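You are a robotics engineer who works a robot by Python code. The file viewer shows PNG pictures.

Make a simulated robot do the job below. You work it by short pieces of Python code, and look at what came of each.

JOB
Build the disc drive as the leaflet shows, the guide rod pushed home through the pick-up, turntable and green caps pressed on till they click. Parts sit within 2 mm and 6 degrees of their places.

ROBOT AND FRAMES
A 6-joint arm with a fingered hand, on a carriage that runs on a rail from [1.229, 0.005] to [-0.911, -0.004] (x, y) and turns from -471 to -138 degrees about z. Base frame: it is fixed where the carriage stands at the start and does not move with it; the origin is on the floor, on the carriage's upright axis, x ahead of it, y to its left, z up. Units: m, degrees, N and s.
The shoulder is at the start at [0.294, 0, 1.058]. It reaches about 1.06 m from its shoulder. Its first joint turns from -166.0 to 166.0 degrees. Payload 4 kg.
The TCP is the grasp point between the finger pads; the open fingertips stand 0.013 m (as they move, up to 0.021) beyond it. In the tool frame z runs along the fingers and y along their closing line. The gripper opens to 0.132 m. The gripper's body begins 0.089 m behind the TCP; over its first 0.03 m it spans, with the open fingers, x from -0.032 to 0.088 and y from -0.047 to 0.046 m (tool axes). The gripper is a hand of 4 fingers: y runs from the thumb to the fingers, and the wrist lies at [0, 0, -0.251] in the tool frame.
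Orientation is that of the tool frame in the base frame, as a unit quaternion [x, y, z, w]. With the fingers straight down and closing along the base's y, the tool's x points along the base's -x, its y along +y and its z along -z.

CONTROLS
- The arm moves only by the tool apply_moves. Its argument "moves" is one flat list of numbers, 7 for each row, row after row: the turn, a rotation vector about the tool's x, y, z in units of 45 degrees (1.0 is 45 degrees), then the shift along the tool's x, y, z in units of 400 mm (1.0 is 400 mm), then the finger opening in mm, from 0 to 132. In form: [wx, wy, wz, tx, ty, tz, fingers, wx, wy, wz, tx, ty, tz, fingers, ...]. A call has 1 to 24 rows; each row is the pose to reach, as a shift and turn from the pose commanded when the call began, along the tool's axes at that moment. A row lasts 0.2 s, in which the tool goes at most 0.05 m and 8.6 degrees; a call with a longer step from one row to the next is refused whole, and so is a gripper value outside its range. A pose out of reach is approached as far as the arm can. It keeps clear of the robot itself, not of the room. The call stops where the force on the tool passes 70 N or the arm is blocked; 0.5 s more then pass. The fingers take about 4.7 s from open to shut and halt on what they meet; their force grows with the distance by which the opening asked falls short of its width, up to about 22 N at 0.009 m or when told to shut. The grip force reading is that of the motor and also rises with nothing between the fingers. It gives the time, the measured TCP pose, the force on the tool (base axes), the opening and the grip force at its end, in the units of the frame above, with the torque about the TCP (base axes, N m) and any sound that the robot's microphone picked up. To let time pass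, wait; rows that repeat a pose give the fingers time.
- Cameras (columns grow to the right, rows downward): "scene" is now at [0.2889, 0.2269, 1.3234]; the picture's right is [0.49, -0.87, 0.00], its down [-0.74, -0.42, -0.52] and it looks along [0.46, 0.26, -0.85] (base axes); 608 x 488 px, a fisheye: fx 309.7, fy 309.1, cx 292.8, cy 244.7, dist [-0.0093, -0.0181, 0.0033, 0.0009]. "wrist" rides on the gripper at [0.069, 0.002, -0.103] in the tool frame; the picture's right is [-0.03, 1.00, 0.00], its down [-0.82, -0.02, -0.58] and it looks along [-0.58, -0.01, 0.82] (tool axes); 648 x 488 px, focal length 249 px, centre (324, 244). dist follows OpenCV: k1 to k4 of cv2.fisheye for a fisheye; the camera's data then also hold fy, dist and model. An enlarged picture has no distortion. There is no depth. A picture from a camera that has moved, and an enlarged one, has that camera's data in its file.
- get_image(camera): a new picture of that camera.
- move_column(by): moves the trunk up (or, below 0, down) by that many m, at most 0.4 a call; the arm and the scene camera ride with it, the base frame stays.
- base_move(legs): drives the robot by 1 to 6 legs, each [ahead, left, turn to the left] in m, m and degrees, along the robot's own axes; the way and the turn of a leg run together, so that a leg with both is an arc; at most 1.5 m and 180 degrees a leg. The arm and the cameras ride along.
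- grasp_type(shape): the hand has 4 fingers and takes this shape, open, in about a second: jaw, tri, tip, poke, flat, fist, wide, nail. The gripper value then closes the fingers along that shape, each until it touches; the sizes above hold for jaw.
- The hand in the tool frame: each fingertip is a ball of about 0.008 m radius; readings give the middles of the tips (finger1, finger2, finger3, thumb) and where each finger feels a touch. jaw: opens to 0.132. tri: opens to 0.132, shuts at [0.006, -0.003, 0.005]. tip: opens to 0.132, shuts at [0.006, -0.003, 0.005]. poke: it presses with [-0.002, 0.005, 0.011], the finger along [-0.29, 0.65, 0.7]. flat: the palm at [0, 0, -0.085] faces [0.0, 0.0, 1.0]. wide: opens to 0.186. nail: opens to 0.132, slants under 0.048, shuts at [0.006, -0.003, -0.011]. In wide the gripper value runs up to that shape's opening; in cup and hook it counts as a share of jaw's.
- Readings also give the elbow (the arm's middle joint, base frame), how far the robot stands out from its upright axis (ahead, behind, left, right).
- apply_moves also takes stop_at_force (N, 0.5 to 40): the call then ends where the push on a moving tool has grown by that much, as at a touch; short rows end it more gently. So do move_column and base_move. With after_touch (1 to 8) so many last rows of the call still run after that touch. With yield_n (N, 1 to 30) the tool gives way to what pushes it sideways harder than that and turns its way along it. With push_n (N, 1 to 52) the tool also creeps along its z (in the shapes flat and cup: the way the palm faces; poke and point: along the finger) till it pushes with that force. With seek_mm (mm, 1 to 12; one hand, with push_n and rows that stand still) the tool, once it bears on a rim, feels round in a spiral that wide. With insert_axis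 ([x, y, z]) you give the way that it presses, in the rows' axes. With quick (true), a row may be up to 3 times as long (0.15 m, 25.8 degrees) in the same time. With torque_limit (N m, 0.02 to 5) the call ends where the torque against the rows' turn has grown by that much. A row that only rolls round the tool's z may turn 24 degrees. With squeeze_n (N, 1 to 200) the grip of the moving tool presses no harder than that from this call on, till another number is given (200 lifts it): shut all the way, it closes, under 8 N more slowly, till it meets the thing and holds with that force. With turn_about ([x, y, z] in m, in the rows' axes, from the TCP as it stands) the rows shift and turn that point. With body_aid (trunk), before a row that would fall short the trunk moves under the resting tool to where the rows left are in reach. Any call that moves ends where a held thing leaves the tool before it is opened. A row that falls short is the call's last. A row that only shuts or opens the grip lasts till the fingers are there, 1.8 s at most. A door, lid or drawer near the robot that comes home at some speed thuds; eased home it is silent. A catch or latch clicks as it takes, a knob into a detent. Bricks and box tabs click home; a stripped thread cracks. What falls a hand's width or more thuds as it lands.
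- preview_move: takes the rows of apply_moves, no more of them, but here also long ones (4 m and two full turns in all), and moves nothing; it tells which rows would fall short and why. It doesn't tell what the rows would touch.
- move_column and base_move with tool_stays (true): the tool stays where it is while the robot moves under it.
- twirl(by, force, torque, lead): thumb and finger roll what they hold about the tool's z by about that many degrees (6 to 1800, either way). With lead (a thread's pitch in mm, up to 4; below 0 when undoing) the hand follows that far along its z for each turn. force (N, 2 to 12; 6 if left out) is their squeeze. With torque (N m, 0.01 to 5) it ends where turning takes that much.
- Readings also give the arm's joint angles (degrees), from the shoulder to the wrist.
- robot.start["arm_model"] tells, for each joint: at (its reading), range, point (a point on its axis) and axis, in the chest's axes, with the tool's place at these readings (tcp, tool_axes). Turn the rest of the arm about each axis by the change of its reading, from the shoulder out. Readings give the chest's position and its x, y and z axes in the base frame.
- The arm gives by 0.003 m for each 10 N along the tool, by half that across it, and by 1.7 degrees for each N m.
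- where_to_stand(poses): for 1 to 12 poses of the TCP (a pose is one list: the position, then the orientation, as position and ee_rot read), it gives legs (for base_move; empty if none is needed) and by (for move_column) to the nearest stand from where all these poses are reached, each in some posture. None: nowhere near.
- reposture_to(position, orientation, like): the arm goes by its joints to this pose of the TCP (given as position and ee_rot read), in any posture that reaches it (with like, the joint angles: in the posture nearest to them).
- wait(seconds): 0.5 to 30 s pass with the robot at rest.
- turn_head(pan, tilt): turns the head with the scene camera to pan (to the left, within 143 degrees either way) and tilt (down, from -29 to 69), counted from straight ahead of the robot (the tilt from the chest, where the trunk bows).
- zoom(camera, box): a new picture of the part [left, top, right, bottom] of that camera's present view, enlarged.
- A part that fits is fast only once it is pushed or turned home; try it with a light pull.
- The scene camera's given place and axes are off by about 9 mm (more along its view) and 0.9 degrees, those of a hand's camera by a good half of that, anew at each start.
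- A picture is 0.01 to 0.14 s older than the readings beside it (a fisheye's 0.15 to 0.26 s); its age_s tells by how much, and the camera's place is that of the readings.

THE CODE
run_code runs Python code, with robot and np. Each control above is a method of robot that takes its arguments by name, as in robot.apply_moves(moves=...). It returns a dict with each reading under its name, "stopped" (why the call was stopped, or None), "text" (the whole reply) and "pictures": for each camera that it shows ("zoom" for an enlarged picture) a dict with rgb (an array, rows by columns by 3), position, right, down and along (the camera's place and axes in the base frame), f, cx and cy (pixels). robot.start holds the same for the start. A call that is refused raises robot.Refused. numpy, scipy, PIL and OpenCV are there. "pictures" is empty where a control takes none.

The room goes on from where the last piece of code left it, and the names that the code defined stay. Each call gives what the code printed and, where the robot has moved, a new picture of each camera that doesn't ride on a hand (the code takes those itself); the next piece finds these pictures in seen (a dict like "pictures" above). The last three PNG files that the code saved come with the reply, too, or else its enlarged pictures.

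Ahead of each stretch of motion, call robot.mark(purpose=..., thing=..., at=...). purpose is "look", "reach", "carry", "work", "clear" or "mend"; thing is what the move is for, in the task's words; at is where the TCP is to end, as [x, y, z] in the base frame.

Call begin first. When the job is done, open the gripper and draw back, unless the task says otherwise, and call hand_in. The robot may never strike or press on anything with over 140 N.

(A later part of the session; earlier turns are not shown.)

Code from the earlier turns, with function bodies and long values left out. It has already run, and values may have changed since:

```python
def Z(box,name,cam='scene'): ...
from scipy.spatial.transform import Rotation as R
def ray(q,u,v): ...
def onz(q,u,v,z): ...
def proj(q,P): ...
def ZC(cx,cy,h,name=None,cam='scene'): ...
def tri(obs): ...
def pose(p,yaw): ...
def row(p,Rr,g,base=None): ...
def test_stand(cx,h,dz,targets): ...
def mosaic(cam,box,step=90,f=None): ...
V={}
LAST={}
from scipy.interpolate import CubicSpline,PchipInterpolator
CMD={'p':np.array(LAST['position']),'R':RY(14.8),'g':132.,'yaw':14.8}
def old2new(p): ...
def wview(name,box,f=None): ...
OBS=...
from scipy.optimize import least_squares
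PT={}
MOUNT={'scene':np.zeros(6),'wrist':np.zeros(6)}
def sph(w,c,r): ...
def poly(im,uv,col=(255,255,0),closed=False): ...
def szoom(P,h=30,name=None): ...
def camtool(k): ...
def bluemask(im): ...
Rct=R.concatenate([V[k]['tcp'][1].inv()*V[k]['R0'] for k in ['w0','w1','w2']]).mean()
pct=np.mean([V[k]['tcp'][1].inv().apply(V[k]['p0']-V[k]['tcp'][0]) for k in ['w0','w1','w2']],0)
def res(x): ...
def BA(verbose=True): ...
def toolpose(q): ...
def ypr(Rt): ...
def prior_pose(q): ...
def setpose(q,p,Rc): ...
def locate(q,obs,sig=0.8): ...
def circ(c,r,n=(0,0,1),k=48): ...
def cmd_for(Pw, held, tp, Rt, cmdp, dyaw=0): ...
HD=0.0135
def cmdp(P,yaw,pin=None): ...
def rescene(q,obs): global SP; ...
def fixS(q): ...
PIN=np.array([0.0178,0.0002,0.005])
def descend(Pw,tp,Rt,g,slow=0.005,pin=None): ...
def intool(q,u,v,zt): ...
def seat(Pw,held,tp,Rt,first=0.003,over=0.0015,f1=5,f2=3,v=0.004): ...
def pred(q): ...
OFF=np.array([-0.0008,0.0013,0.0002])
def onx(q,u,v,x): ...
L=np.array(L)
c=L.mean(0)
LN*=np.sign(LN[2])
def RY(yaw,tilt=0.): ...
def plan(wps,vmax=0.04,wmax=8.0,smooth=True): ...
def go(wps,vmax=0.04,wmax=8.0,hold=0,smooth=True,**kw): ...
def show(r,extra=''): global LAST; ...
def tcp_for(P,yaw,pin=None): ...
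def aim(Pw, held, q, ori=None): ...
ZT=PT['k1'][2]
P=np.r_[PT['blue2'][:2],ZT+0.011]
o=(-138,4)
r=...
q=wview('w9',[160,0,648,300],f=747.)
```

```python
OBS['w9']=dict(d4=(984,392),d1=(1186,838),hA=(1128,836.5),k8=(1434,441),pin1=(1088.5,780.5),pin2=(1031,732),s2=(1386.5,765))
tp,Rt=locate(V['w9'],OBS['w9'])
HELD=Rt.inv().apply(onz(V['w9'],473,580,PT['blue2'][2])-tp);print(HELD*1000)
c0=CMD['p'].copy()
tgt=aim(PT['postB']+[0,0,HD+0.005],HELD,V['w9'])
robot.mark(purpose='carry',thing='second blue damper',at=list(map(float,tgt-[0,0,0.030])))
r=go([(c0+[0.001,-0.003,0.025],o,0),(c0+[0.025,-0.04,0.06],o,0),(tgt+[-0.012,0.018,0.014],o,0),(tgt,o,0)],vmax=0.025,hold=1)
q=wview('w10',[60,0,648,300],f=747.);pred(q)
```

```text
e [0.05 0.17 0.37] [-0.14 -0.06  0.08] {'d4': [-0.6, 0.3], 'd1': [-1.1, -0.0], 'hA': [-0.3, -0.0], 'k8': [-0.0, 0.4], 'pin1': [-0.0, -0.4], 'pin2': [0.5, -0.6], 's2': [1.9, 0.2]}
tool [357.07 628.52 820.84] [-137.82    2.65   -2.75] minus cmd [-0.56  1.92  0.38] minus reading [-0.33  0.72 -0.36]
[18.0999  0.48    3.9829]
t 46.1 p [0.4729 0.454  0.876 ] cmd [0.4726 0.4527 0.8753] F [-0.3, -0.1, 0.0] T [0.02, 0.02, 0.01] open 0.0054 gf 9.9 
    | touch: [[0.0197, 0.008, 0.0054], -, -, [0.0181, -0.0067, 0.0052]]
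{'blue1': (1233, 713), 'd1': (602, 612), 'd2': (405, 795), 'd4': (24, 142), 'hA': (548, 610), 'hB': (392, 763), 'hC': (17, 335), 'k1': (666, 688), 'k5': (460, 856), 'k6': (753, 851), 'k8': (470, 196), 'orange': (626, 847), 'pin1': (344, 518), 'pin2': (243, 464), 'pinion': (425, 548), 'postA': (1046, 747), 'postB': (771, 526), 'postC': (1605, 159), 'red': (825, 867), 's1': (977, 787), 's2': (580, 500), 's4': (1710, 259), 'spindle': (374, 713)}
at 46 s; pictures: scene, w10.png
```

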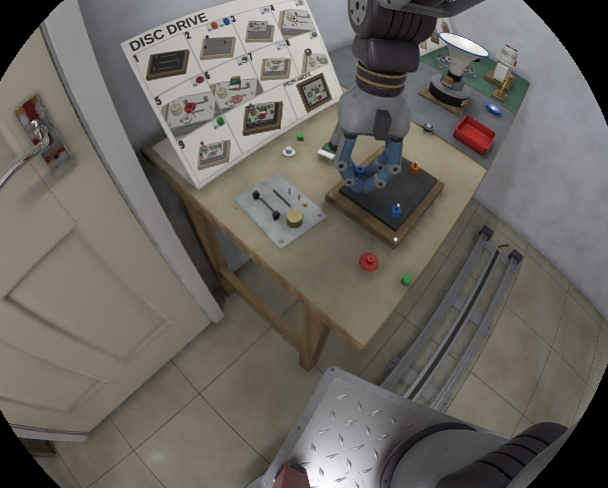

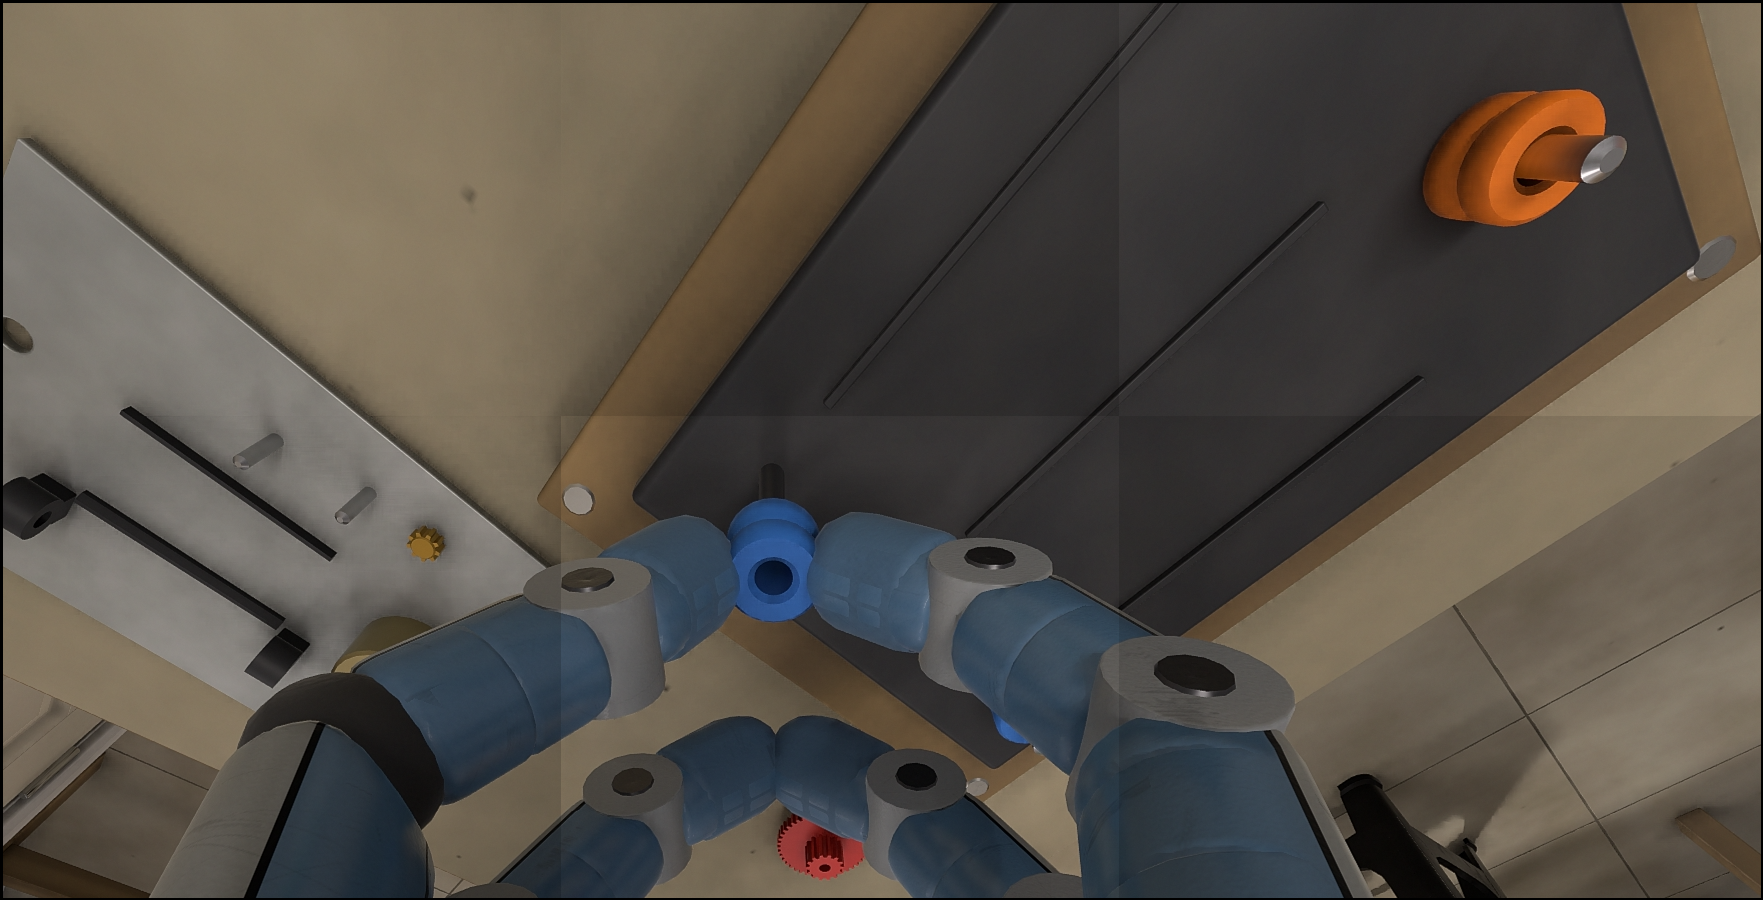

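```python
OBS['w10']=dict(d4=(20,140),k8=(468,195),pin1=(341,518.5),pin2=(240,463.5),pinion=(423.5,546.5),s2=(577.5,499.5),postC=(1609.5,157.5),red=(825,867.5),s4=(1713.5,257),k5=(459,857))
BA(False)
tp,Rt=locate(V['w10'],OBS['w10'])
r,ok=seat(np.r_[PT['postB'][:2],PT['postB'][2]-0.0104],HELD,tp,Rt,over=0.001)
def fit2(A,B):
    A=np.array(A)[:,:2];B=np.array(B)[:,:2];a=A-A.mean(0);b=B-B.mean(0)
    th=np.arctan2((a[:,0]*b[:,1]-a[:,1]*b[:,0]).sum(),(a*b).sum());Rz=R.from_euler('z',th);t=np.r_[B.mean(0),0]-Rz.apply(np.r_[A.mean(0),0])
    return Rz,t,np.degrees(th),(Rz.apply(np.c_[A,np.zeros(len(A))])+t)[:,:2]-B
ey=PT['hB']-PT['hA'];ey[2]=0;ey/=np.linalg.norm(ey);ex=np.cross(ey,[0,0,1]);DR=np.array([ex,ey,[0,0,1]]);DO=(PT['hA']+PT['hB'])/2
DK={n:DR@(PT[n]-DO) for n in ['hA','hB','hC','d1','d2','d3','d4','spindle','pin1','pin2','pinion']}
for n in DK: print(n,np.round(DK[n]*1000,2))
print(fit2([PT['h'+k] for k in 'ABC'],[PT['post'+k] for k in 'ABC'])[2:])
print(np.degrees(np.arctan2(ex[1],ex[0])),DO,PT['k1'],PT['postA'])
print('motor top',DR@(tri([(V['s1'],577,1009),(V['w2'],292,284),(V['w8'],1309,576)])[0]-DO))
print('motor dia',np.linalg.norm(onz(V['w1'],301,484,0.8225)-onz(V['w1'],445,490,0.8225)),'hole',np.linalg.norm(onz(V['w1'],582,519,DO[2])-onz(V['w1'],617,519,DO[2])))
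```

```text
scene [ 3.18 -3.   25.6 ] [-0.19  0.15  0.41]
wrist [0.93 2.57 2.98] [-0.19  0.73 -0.03]
e [-0.05 -0.35 -0.43] [-0.02  0.04  0.01] {'d4': [-0.2, -0.0], 'k8': [-0.0, -0.4], 'pin1': [0.6, -0.4], 'pin2': [-0.2, -0.2], 'pinion': [-0.0, 1.3], 's2': [0.6, 0.4], 'postC': [-0.5, -0.3], 'red': [-0.1, 0.4], 's4': [0.2, 0.2], 'k5': [-0.1, -0.5]}
tool [472.32 454.18 876.74] [-137.95    2.81   -2.57] minus cmd [-0.26  1.43  1.43] minus reading [-0.58  0.18  0.74]
delta [ -0.3594   0.5382 -29.8803]
t 47.9 p [0.4719 0.4546 0.8477] cmd [0.4722 0.4533 0.8474] F [0.0, -0.3, -0.3] T [0.03, 0.0, 0.0] open 0.0053 gf 9.5 
    | touch: [[0.0202, 0.0084, 0.0051], -, -, [0.0182, -0.0065, 0.0048]]
t 49.4 p [0.4713 0.4543 0.8459] cmd [0.4721 0.453  0.8457] F [0.5, -0.5, 0.1] T [-0.01, 0.0, 0.01] open 0.0053 gf 10.2 STOP stopped in row 3: the force on the tool changed by as much as was asked; the commanded pose now lies on the row's line, as far along as the tool got
    | touch: [[0.0193, 0.0074, 0.005], -, -, [0.0178, -0.007, 0.0048]] | stopped in row 3: the force on the tool changed by as much as was asked; the commanded pose now lies on the row's line, as far along as the tool got
hA [ -0.   -38.94   0.01]
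hB [ 0.   38.94 -0.01]
hC [111.02 -11.93   0.05]
d1 [ -9.77 -48.62  -0.06]
d2 [-9.76 48.58 -0.04]
d3 [119.6   48.58  -0.01]
d4 [119.62 -48.38  -0.02]
spindle [15.99  0.03 24.63]
pin1 [ 46.16 -34.43  14.47]
pin2 [ 65.91 -30.35  14.59]
pinion [ 30.57 -34.51   4.89]
(np.float64(-83.01389996510946), array([[ 0.    ,  0.    ],
       [ 0.0001, -0.0001],
       [-0.0001,  0.    ]]))
83.17957112920648 [0.3754 0.4868 0.8049] [0.4116 0.4438 0.8022] [0.4858 0.3883 0.8521]
motor top [ 0.016  -0.0002  0.0172]
motor dia 0.025824573450290766 hole 0.006725712564215169
at 49 s; pictures: scene
```

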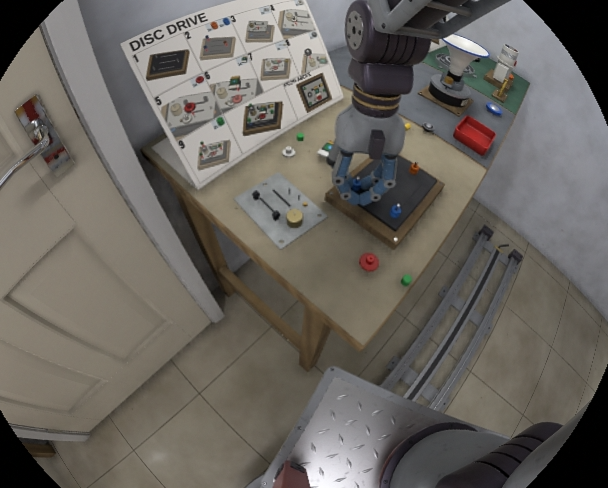

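```python
ZT=PT['k1'][2]
PM=DO+DR.T@np.array([0.016,0,0.0112]);print(PM)
for o in [(-7,25),(-10,22),(-14,18)]:
    print(o,robot.preview_move(moves=row(CMD['p']+[0,0,0.04],RY(-130,5),36)+row(cmdp(PM+[0,0,0.06],o),RY(*o),36)+row(cmdp(PM,o),RY(*o),36))['text'])
```

```text
[0.3773 0.5026 0.8161]
(-7, 25) every row is in reach
fingertips at the last pose, as now bent (base frame): [[0.379, 0.515, 0.816], [0.41, 0.504, 0.832], [0.408, 0.493, 0.832], [0.376, 0.49, 0.816]]
(-10, 22) every row is in reach
fingertips at the last pose, as now bent (base frame): [[0.379, 0.515, 0.816], [0.411, 0.503, 0.83], [0.409, 0.492, 0.83], [0.375, 0.491, 0.816]]
(-14, 18) every row is in reach
fingertips at the last pose, as now bent (base frame): [[0.38, 0.515, 0.816], [0.411, 0.5, 0.828], [0.409, 0.489, 0.828], [0.374, 0.491, 0.816]]
at 49 s; pictures: scene
```

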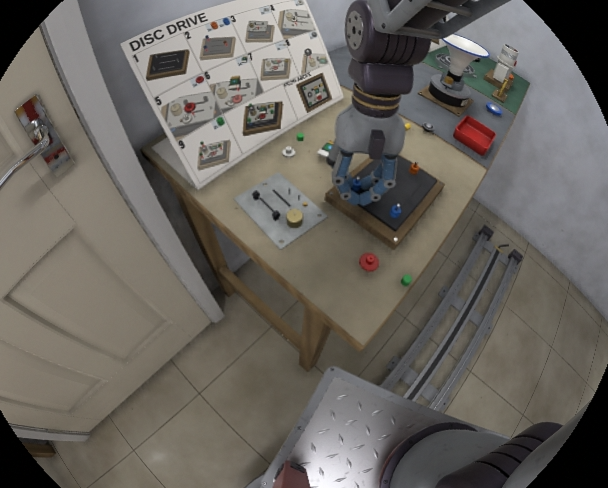

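```python
c=CMD['p'].copy();o=(-138,4)
robot.mark(purpose='clear',thing='second blue damper',at=list(map(float,c+[0,0,0.03])))
r=go([(c,o,22)])
r=go([(c+[0,0,0.028],o,30)],vmax=0.014)
o=(-7,25)
robot.mark(purpose='reach',thing='deck plate (by its motor)',at=list(map(float,tcp_for(PM,o))))
r=go([(c+[-0.025,0.012,0.045],(-100,10),38),(cmdp(PM+[0.004,0,0.055],(-20,23)),(-20,23),38),(cmdp(PM+[0,0,0.022],o),o,38)],vmax=0.02,hold=1)
q=wview('w11',[0,0,648,330],f=747.);pred(q)
hs=szoom([0.535,0.425,0.84],55,'hs')
```

```text
t 51.0 p [0.4712 0.4543 0.8455] cmd [0.4721 0.453  0.8457] F [-0.2, -0.3, 0.4] T [0.0, -0.02, 0.02] open 0.0215 gf 0.0 
    | mean force: [0.02, -0.2, 0.51]
t 51.7 p [0.4704 0.4534 0.8741] cmd [0.4721 0.453  0.8737] F [-0.2, -0.1, -1.1] T [0.0, 0.0, 0.0] open 0.0289 gf 0.2 
t 55.7 p [0.3909 0.5015 0.8501] cmd [0.392  0.4994 0.85  ] F [-0.9, 0.2, 0.2] T [-0.03, 0.03, 0.01] open 0.0363 gf 0.0 
{'blue1': (511, 838), 'blue2': (1929, 317), 'd1': (843, 610), 'd2': (708, 82), 'd3': (1821, 56), 'd4': (1408, 598), 'g1': (177, 680), 'g2': (1426, 797), 'g3': (1196, 930), 'hA': (881, 581), 'hB': (808, 174), 'hC': (1458, 473), 'k1': (710, 581), 'k3': (1388, 859), 'k4': (1024, 944), 'k6': (308, 483), 'k7': (1394, 754), 'k8': (1122, 708), 'lens': (1206, 835), 'orange': (432, 453), 'pin1': (1101, 616), 'pin2': (1204, 602), 'pinion': (1022, 582), 'postA': (610, 908), 'postB': (878, 893), 'postC': (822, 982), 'red': (337, 642), 'rodtip': (1039, 912), 's1': (479, 764), 's2': (953, 725), 's3': (1012, 913), 's4': (735, 927), 'spindle': (945, 534), 'turn': (994, 981), 'white': (1443, 739)}
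at 56 s; pictures: scene, w11.png, hs.png
```

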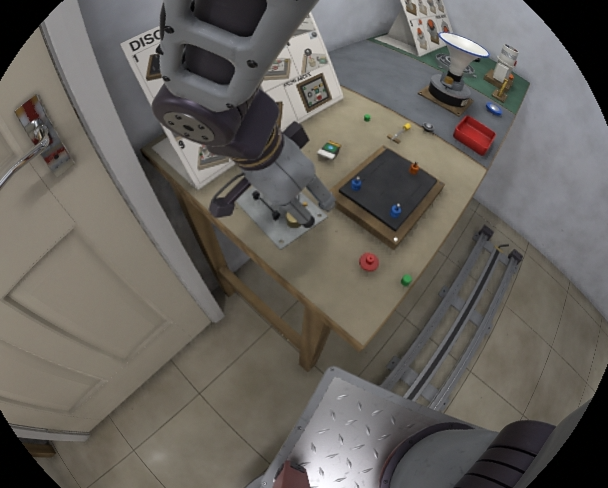

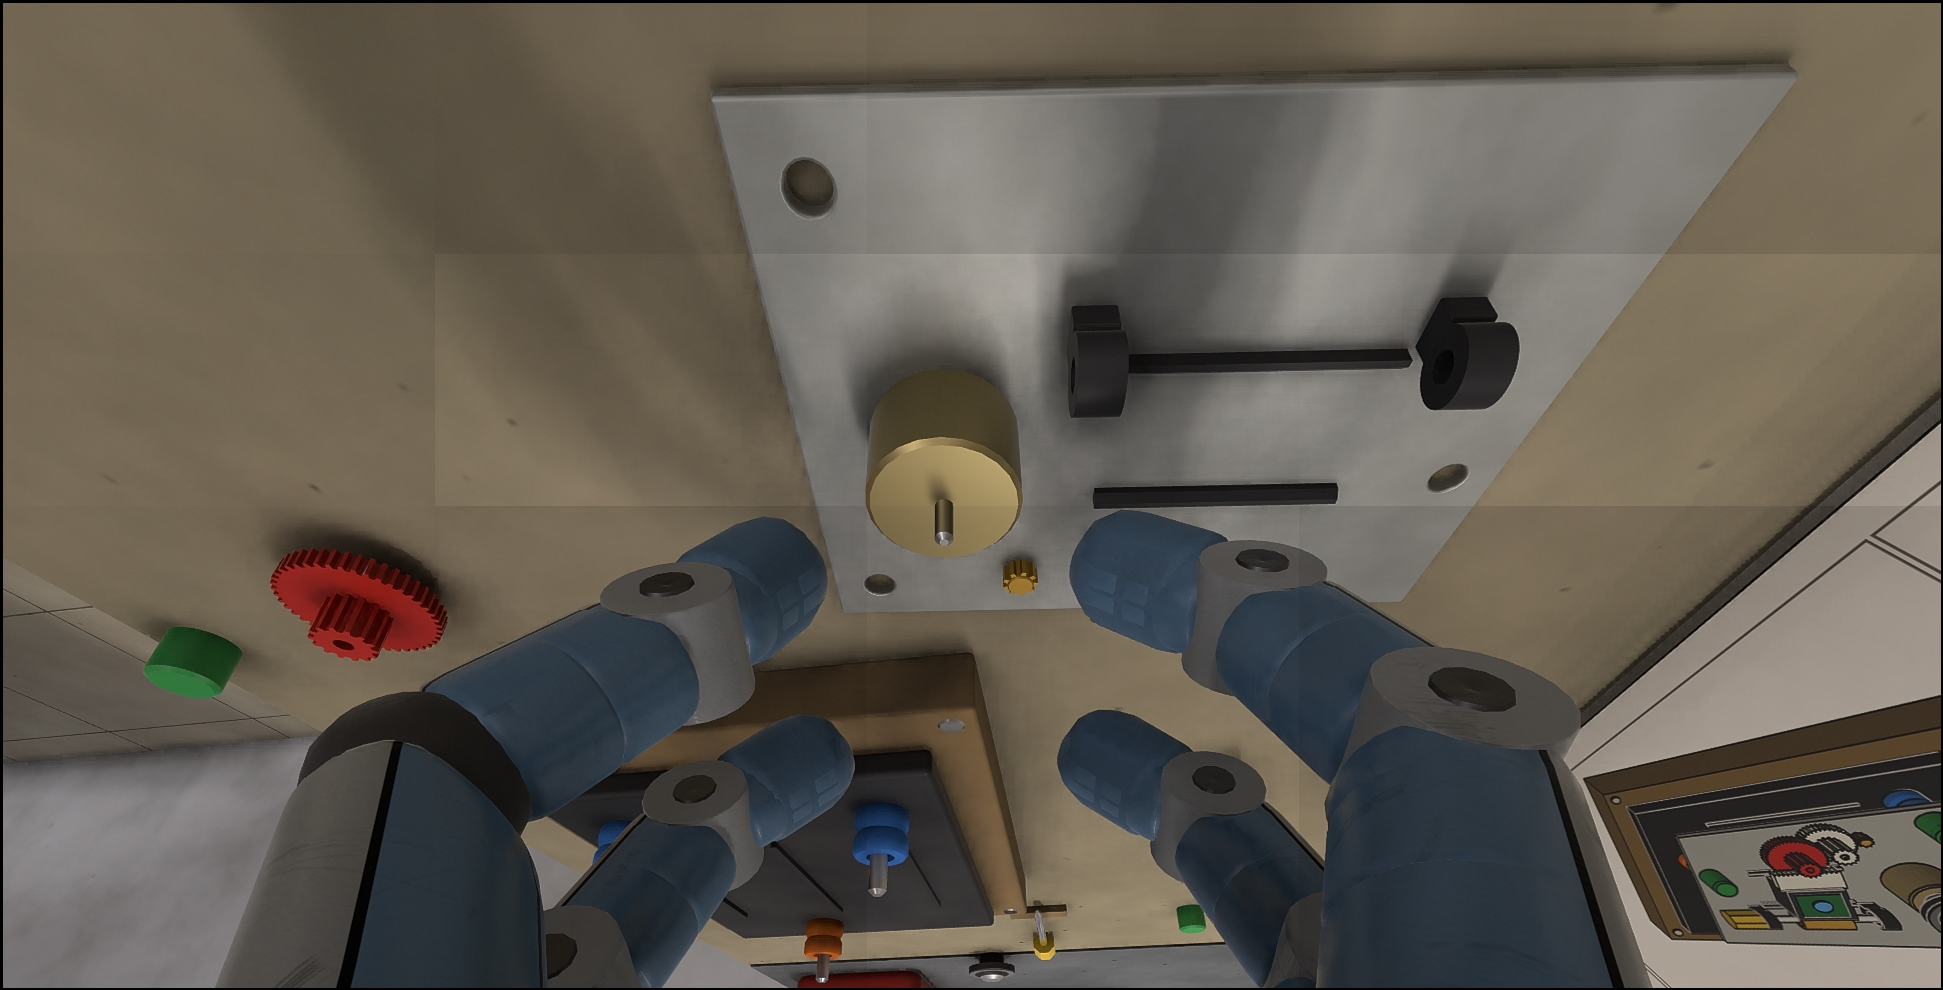

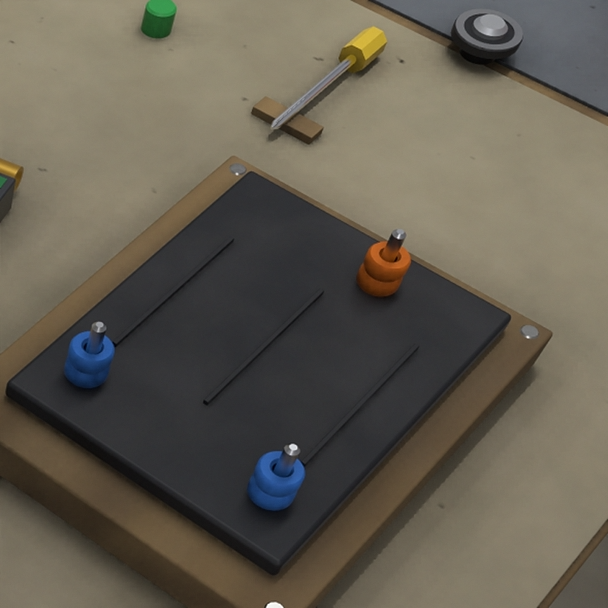

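```python
OBS['w11']=dict(d1=(842,612),d2=(712,98),d3=(1799,72),hA=(879.5,584),hB=(808,187),hC=(1448,477.5),k6=(314.5,487.5),red=(343,644.5),spindle=(944.5,541),pinion=(1021,585.5),s2=(951,725.5),postB=(878,893),s3=(1010,911.5),g1=(184,682))
BA(False)
tp,Rt=locate(V['w11'],OBS['w11'])
ey=PT['hB']-PT['hA'];ey[2]=0;ey/=np.linalg.norm(ey);ex=np.cross(ey,[0,0,1]);DR=np.array([ex,ey,[0,0,1]]);DO=(PT['hA']+PT['hB'])/2
DK={n:DR@(PT[n]-DO) for n in ['hA','hB','hC','d1','d2','d3','d4','spindle','pin1','pin2','pinion']}
ZT=PT['k1'][2]
PM=DO+DR.T@np.array([0.016,0,0.0115])
PIN=np.array([0.018,0.0002,0.005])
r=descend(PM,tp,Rt,33,slow=0.006)
if not r['stopped']: r=go([(CMD['p'],o,14)],hold=1,squeeze_n=200)
print(r['fingertips'])
q=wview('w12',[0,0,648,300],f=747.);pred(q)
```

```text
scene [ 3.23 -3.63 25.5 ] [-0.24  0.17  0.42]
wrist [1.11 2.52 2.71] [-0.22  0.72 -0.02]
e [-1.32  0.33  0.77] [ 0.06 -0.06  0.05] {'d1': [0.7, 0.1], 'd2': [-0.7, 0.2], 'd3': [0.0, 0.4], 'hA': [0.5, -0.1], 'hB': [0.5, 0.2], 'hC': [0.6, -0.1], 'k6': [0.0, 0.2], 'red': [-0.0, 0.2], 'spindle': [-0.5, -1.5], 'pinion': [-0.8, -0.4], 's2': [0.4, 0.5], 'postB': [-0.4, -0.3], 's3': [1.0, 0.2], 'g1': [-0.6, -0.3]}
tool [391.89 501.57 849.77] [ -7.66 -24.85  -3.27] minus cmd [-0.09  2.14 -0.2 ] minus reading [ 0.99  0.07 -0.33]
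delta [ -0.2861  -0.9141 -21.1025]
t 57.1 p [0.3916 0.4985 0.8298] cmd [0.3917 0.4985 0.8289] F [0.4, 0.1, -0.1] T [-0.01, 0.01, -0.02] open 0.0328 gf 0.0 
t 58.6 p [0.3916 0.4984 0.8296] cmd [0.3917 0.4985 0.8289] F [0.8, 0.4, -0.3] T [-0.03, -0.04, -0.02] open 0.0171 gf 10.2 
    | mean force: [0.08, -0.14, 0.11] | touch: [[0.0191, 0.0137, 0.0043], -, -, [0.0191, -0.0124, 0.0056]]
[[0.0175, 0.0192, 0.0053], [-0.018, 0.007, 0.0004], [-0.018, -0.0055, 0.0015], [0.0186, -0.0164, 0.0057]]
{'blue1': (498, 895), 'd1': (841, 685), 'd2': (688, 178), 'd3': (1931, 146), 'd4': (1437, 672), 'g1': (140, 758), 'g2': (1447, 854), 'hA': (881, 659), 'hB': (800, 271), 'hC': (1498, 556), 'k1': (701, 658), 'k2': (1804, 50), 'k6': (269, 568), 'k7': (1414, 810), 'k8': (1133, 771), 'lens': (1218, 891), 'orange': (396, 553), 'pin1': (1115, 702), 'pin2': (1225, 689), 'pinion': (1031, 663), 'red': (304, 730), 's1': (461, 835), 's2': (957, 799), 'spindle': (951, 642), 'white': (1469, 806)}
at 59 s; pictures: scene, w12.png
```

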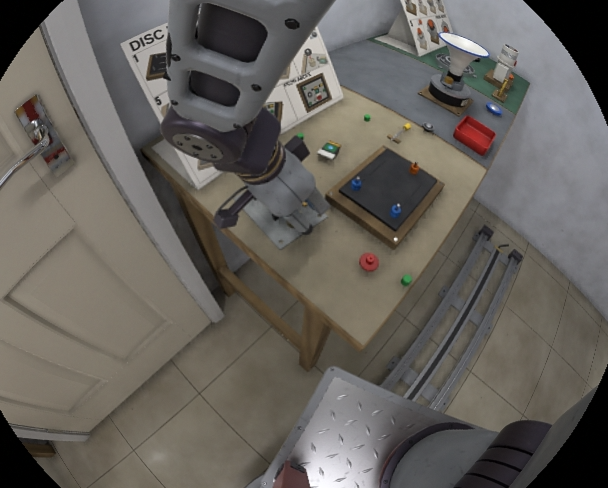

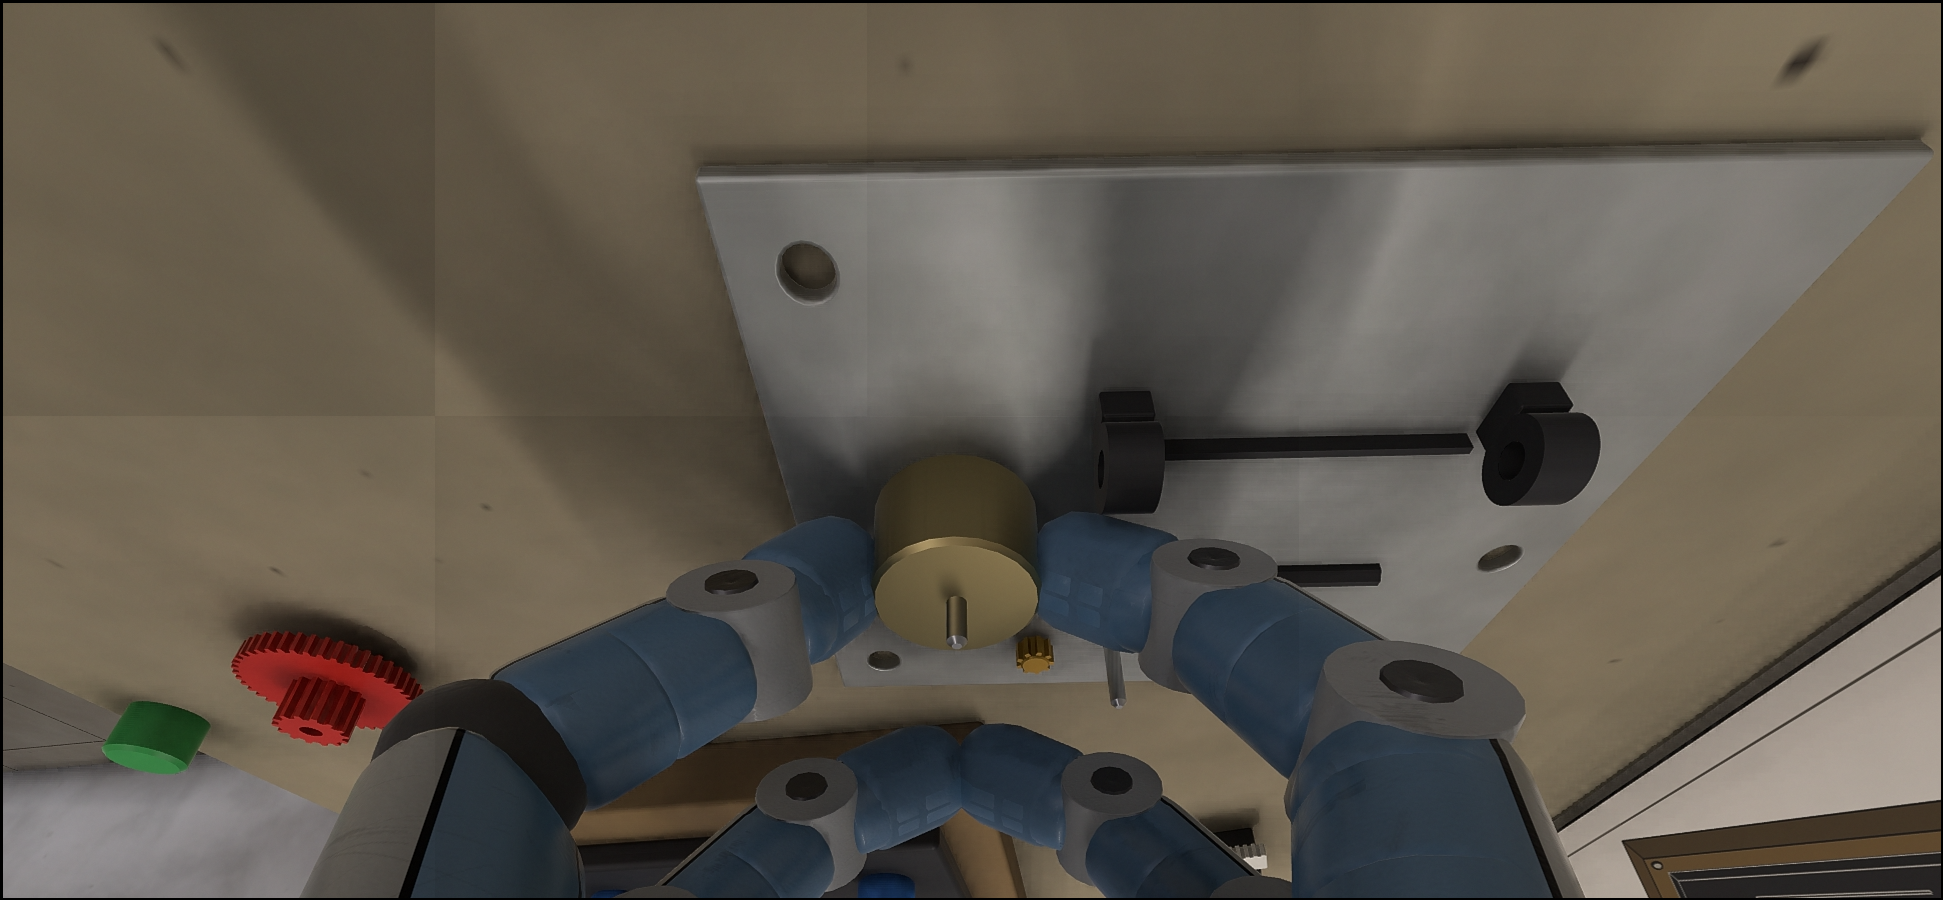

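```python
Rz,t,th,_=fit2([PT['h'+k] for k in 'ABC'],[PT['post'+k] for k in 'ABC'])
PMf=Rz.apply(PM)+t;PMf[2]=PM[2]+(PT['postA'][2]-0.0104-ZT)
robot.mark(purpose='carry',thing='deck plate',at=list(map(float,tcp_for(PMf,(-7+th,25)))))
c0=CMD['p'].copy()
r=go([(c0,o,0)])
r=go([(c0+[0,0,0.02],o,0)],vmax=0.007,hold=2)
print(r['fingertips'])
q=wview('w13',[0,0,648,300],f=747.);pred(q)
```

```text
t 59.4 p [0.3917 0.4984 0.8296] cmd [0.3917 0.4985 0.8289] F [0.1, -0.6, -0.3] T [0.02, 0.0, -0.05] open 0.0164 gf 9.9 
    | mean force: [-0.07, 0.3, 0.11] | touch: [[0.0192, 0.0135, 0.0046], -, -, [0.0189, -0.0117, 0.0051]]
t 60.9 p [0.3918 0.4998 0.8493] cmd [0.3917 0.4985 0.8489] F [0.6, 0.1, -1.8] T [-0.04, -0.03, -0.01] open 0.0159 gf 22.0 
    | mean force: [0.26, -0.15, -1.0] | touch: [[0.0191, 0.0142, 0.005], -, -, [0.0192, -0.0122, 0.0046]]
[[0.0175, 0.0192, 0.0053], [-0.0182, 0.0066, 0.0001], [-0.0169, -0.0049, 0.0011], [0.018, -0.0168, 0.0051]]
{'blue1': (521, 840), 'blue2': (1926, 327), 'd1': (853, 614), 'd2': (731, 102), 'd3': (1818, 74), 'd4': (1412, 602), 'g1': (196, 684), 'g2': (1429, 798), 'hA': (891, 586), 'hB': (826, 191), 'hC': (1461, 479), 'k1': (723, 586), 'k3': (1391, 860), 'k6': (329, 490), 'k7': (1398, 755), 'k8': (1128, 710), 'lens': (1211, 836), 'orange': (455, 462), 'pin1': (1110, 621), 'pin2': (1211, 607), 'pinion': (1032, 587), 'postB': (887, 894), 'red': (356, 647), 's1': (493, 766), 's2': (961, 728), 'spindle': (959, 541), 'white': (1446, 741)}
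at 61 s; pictures: scene, w13.png
```

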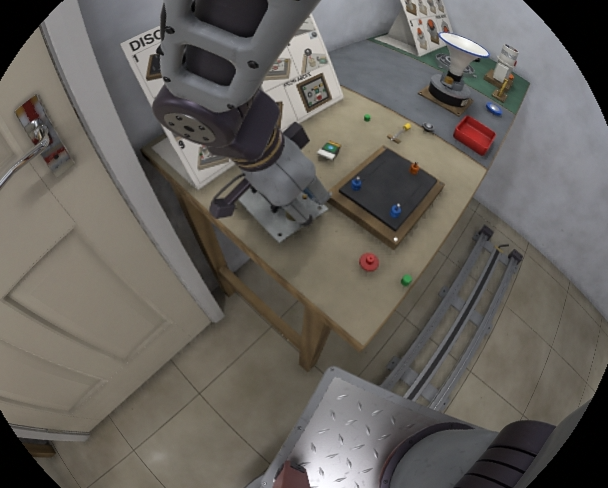

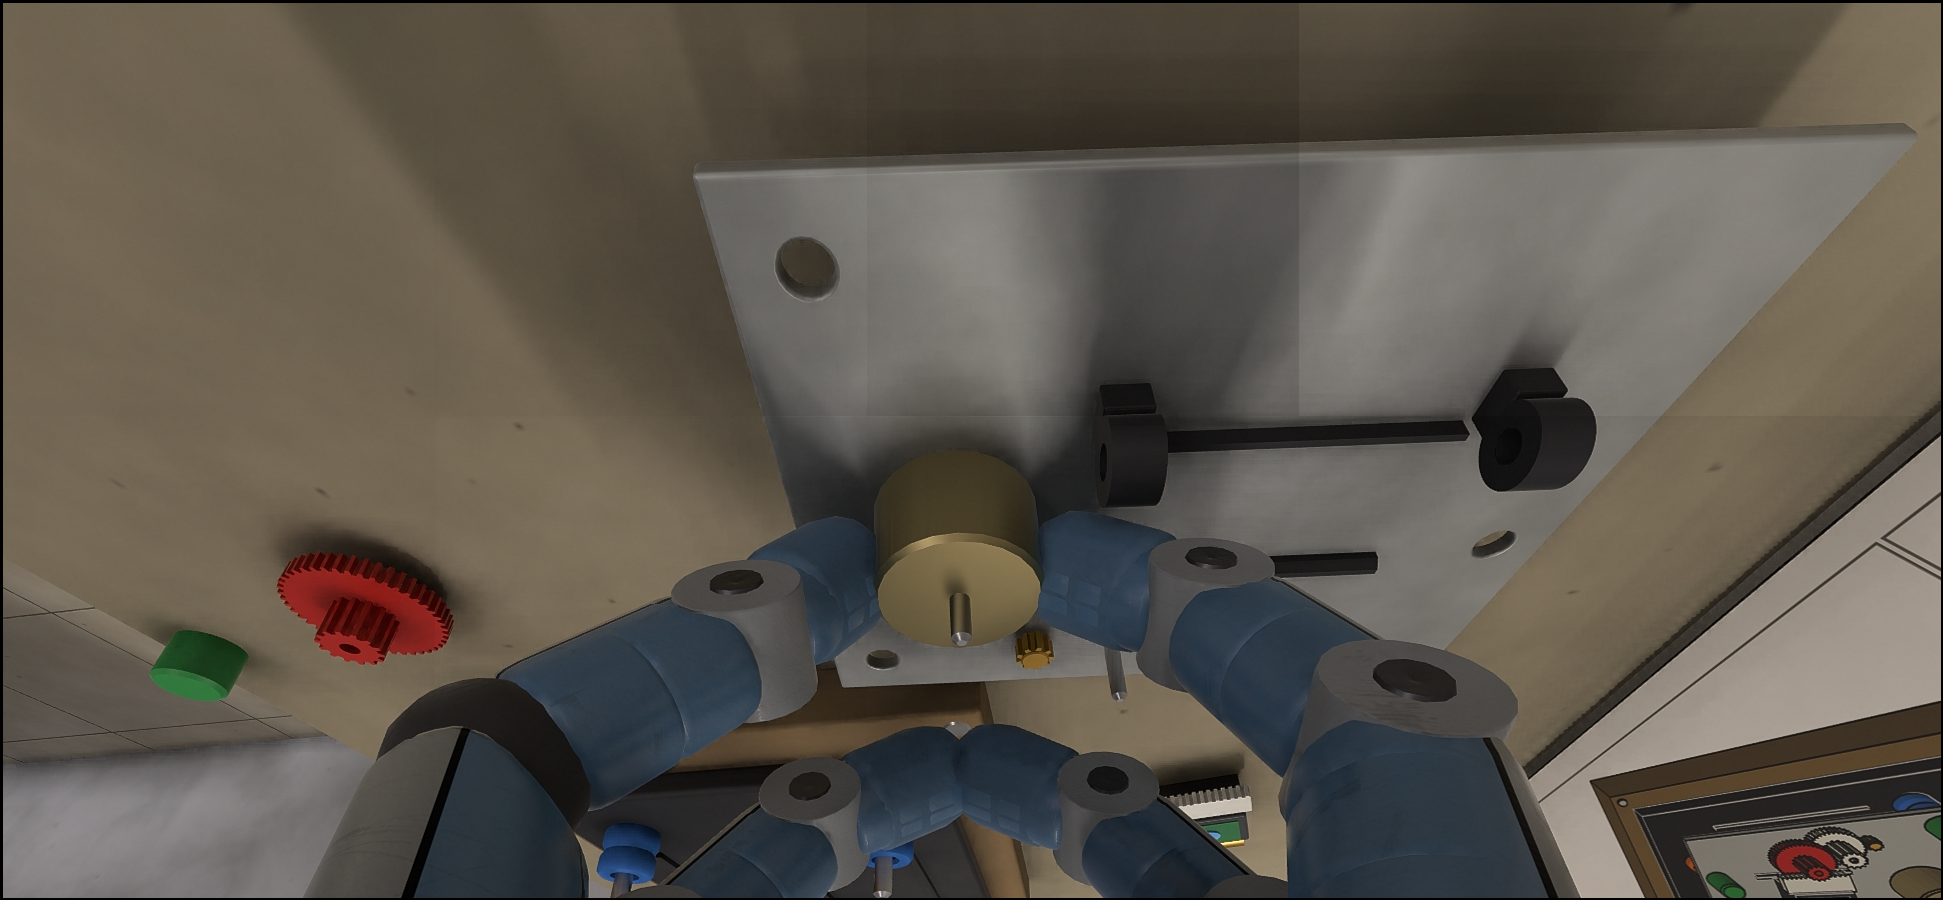

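```python
def camT(q):
    # the same picture with the camera given in the tool frame
    m=MOUNT['wrist'];return setpose(dict(q),pct+Rct.apply(m[:3]),Rct*R.from_rotvec(m[3:]))
def pnp(q,model,obs,p0,R0):
    ns=list(obs);M=np.array([model[n] for n in ns]);U=np.array([obs[n] for n in ns])
    f=lambda e:(proj(q,p0+e[:3]+(R.from_rotvec(e[3:])*R0).apply(M))-U).ravel()
    s=least_squares(f,np.zeros(6),x_scale=0.001,loss='soft_l1');print('pnp',{n:np.round(d,1).tolist() for n,d in zip(ns,f(s.x).reshape(-1,2))})
    return p0+s.x[:3],R.from_rotvec(s.x[3:])*R0
def goR(wps,vmax=0.03,wmax=7.5,hold=0,smooth=True,**kw):
    R0=CMD['R']
    P=np.array([list(CMD['p'])+[0,0,0,CMD['g']]]+[list(p)+list((Rr*R0.inv()).as_rotvec(degrees=True))+[g] for p,Rr,g in wps],float)
    ln=lambda A: np.maximum(np.linalg.norm(np.diff(A[:,:3],axis=0),axis=1)/vmax,np.linalg.norm(np.diff(A[:,3:6],axis=0),axis=1)/wmax)
    s=np.r_[0,np.cumsum(np.maximum(ln(P),1e-3))];ss=np.linspace(0,s[-1],2001)
    Q=PchipInterpolator(s,P)(ss) if smooth and len(P)>2 else np.stack([np.interp(ss,s,P[:,i]) for i in range(7)],1)
    L=np.r_[0,np.cumsum(ln(Q)+1e-9)];n=max(1,int(np.ceil(L[-1]-1e-4)))
    Q=np.stack([np.interp(np.linspace(0,L[-1],n+1)[1:],L,Q[:,i]) for i in range(7)],1)
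    rows=[(q[:3],R.from_rotvec(q[3:6],degrees=True)*R0,q[6]) for q in Q];rows+=[rows[-1]]*hold
    while rows:
        n=len(rows) if len(rows)<=24 else 20
        chunk,rows=rows[:n],rows[n:];mv=[]
        for p,Rr,g in chunk: mv+=row(p,Rr,g)
        a=CMD['p'].copy();off=np.array(LAST['position'])-a
        r=robot.apply_moves(moves=mv,**kw);p,Rr,g=chunk[-1]
        x=Rr.apply([1,0,0]);yaw=np.degrees(np.arctan2(-x[1],-x[0]));yaw+=360*np.round((CMD['yaw']-yaw)/360)
        CMD.update(p=np.array(p),R=Rr,g=g,yaw=yaw,tilt=-np.degrees(np.arcsin(x[2])))
        if 'push_n' in kw or 'yield_n' in kw: CMD['p']=np.array(r['position'])-off
        elif r['stopped']:
            pts=np.vstack([np.linspace(u,v,50) for u,v in zip([a]+[c[0] for c in chunk[:-1]],[c[0] for c in chunk])])
            CMD['p']=pts[np.argmin(np.linalg.norm(pts-(np.array(r['position'])-off),axis=1))]
        show(r)
        if r['stopped']: break
    return r
def aimR(pt,Rt_des,q):
    # command that gives the true tool pose (pt,Rt_des), by the offsets seen in located view q
    tp,Rt=toolpose(q);cp,cR=q['cmd'];return pt-(tp-cp),(Rt*cR.inv()).inv()*Rt_des
w=V['w12'];tp,Rt=w['tcp']
pD,RD=Rt.inv().apply(DO-tp),Rt.inv()*R.from_matrix(DR.T)
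pD,RD=pnp(camT(V['w13']),DK,dict(d1=(842,688),d2=(693,177),d3=(1918,132),hA=(883,659.5),hB=(807.5,269),hC=(1494,543.5),spindle=(962,640.5),pin1=(1119,697),pinion=(1035,661)),pD,RD)
tp,Rt=locate(V['w13'],dict(red=(349.5,649),k6=(321.5,492.5),g1=(191,685.5),k8=(1123,711.5),postB=(883.5,896)))
print('deck in world',tp+Rt.apply(pD),(Rt*RD).as_euler('ZYX',degrees=True))
Rz,t,th,e=fit2([DK['h'+k] for k in 'ABC'],[PT['post'+k] for k in 'ABC']);print(th,e*1000)
TD=0.0026
def deck_cmd(gap,q):
    Rt_=Rz*RD.inv();return aimR(np.r_[t[:2],PT['postA'][2]+TD+gap]-Rt_.apply(pD),Rt_,q)
pe,Re=deck_cmd(0.005,V['w13']);c=CMD['p'].copy();Rc=CMD['R'];dv=(Re*Rc.inv()).as_rotvec();print(pe,np.degrees(dv))
Ri=lambda a:R.from_rotvec(dv*a)*Rc
r=goR([(np.r_[c[:2]+[0,-0.003],pe[2]+0.004],Ri(0.02),0),(np.r_[(c[:2]+pe[:2])/2,pe[2]+0.022],Ri(0.5),0),(pe+[-0.005,0.005,0.013],Ri(0.96),0),(pe,Re,0)],vmax=0.014,wmax=6,hold=1)
q=wview('w14',[0,0,648,300],f=747.);pred(q)
hs=szoom([0.535,0.425,0.85],55,'hs')
```

```text
pnp {'d1': [0.2, -0.5], 'd2': [0.5, -0.3], 'd3': [-0.1, 0.3], 'hA': [-0.3, 0.5], 'hB': [-1.4, 0.2], 'hC': [0.3, -0.4], 'spindle': [-0.1, 0.1], 'pin1': [1.3, 0.5], 'pinion': [-0.2, -0.5]}
e [ 0.16  1.39 -0.27] [ 0.03 -0.04 -0.02] {'red': [0.2, -0.1], 'k6': [0.3, 0.0], 'g1': [-0.4, 0.3], 'k8': [0.9, -0.1], 'postB': [-1.0, -0.2]}
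tool [391.5  500.58 849.2 ] [ -7.85 -24.7   -3.35] minus cmd [-0.2   2.07  0.33] minus reading [-0.3   0.78 -0.1 ]
deck in world [0.374  0.4877 0.826 ] [82.7685  2.0291  0.183 ]
0.1618270797861616 [[ 0.0357  0.015 ]
 [ 0.0854 -0.0451]
 [-0.1211  0.0301]]
[0.5003 0.4095 0.8832] [  1.4594  -1.7235 -82.5932]
t 64.6 p [0.4997 0.4109 0.8817] cmd [0.5003 0.4095 0.8832] F [0.9, 0.4, -1.1] T [-0.01, 0.03, -0.04] open 0.0159 gf 21.4 
    | touch: [[0.0192, 0.0137, 0.0039], -, -, [0.0199, -0.0129, 0.0053]]
{'blue1': (1002, 658), 'd1': (381, 29), 'g1': (690, 693), 'k1': (431, 230), 'k6': (437, 509), 'orange': (214, 400), 'postA': (887, 634), 'postB': (818, 232), 'postC': (1490, 515), 'red': (542, 587), 's1': (771, 602), 's4': (1419, 573)}
at 65 s; pictures: scene, w14.png, hs.png
```

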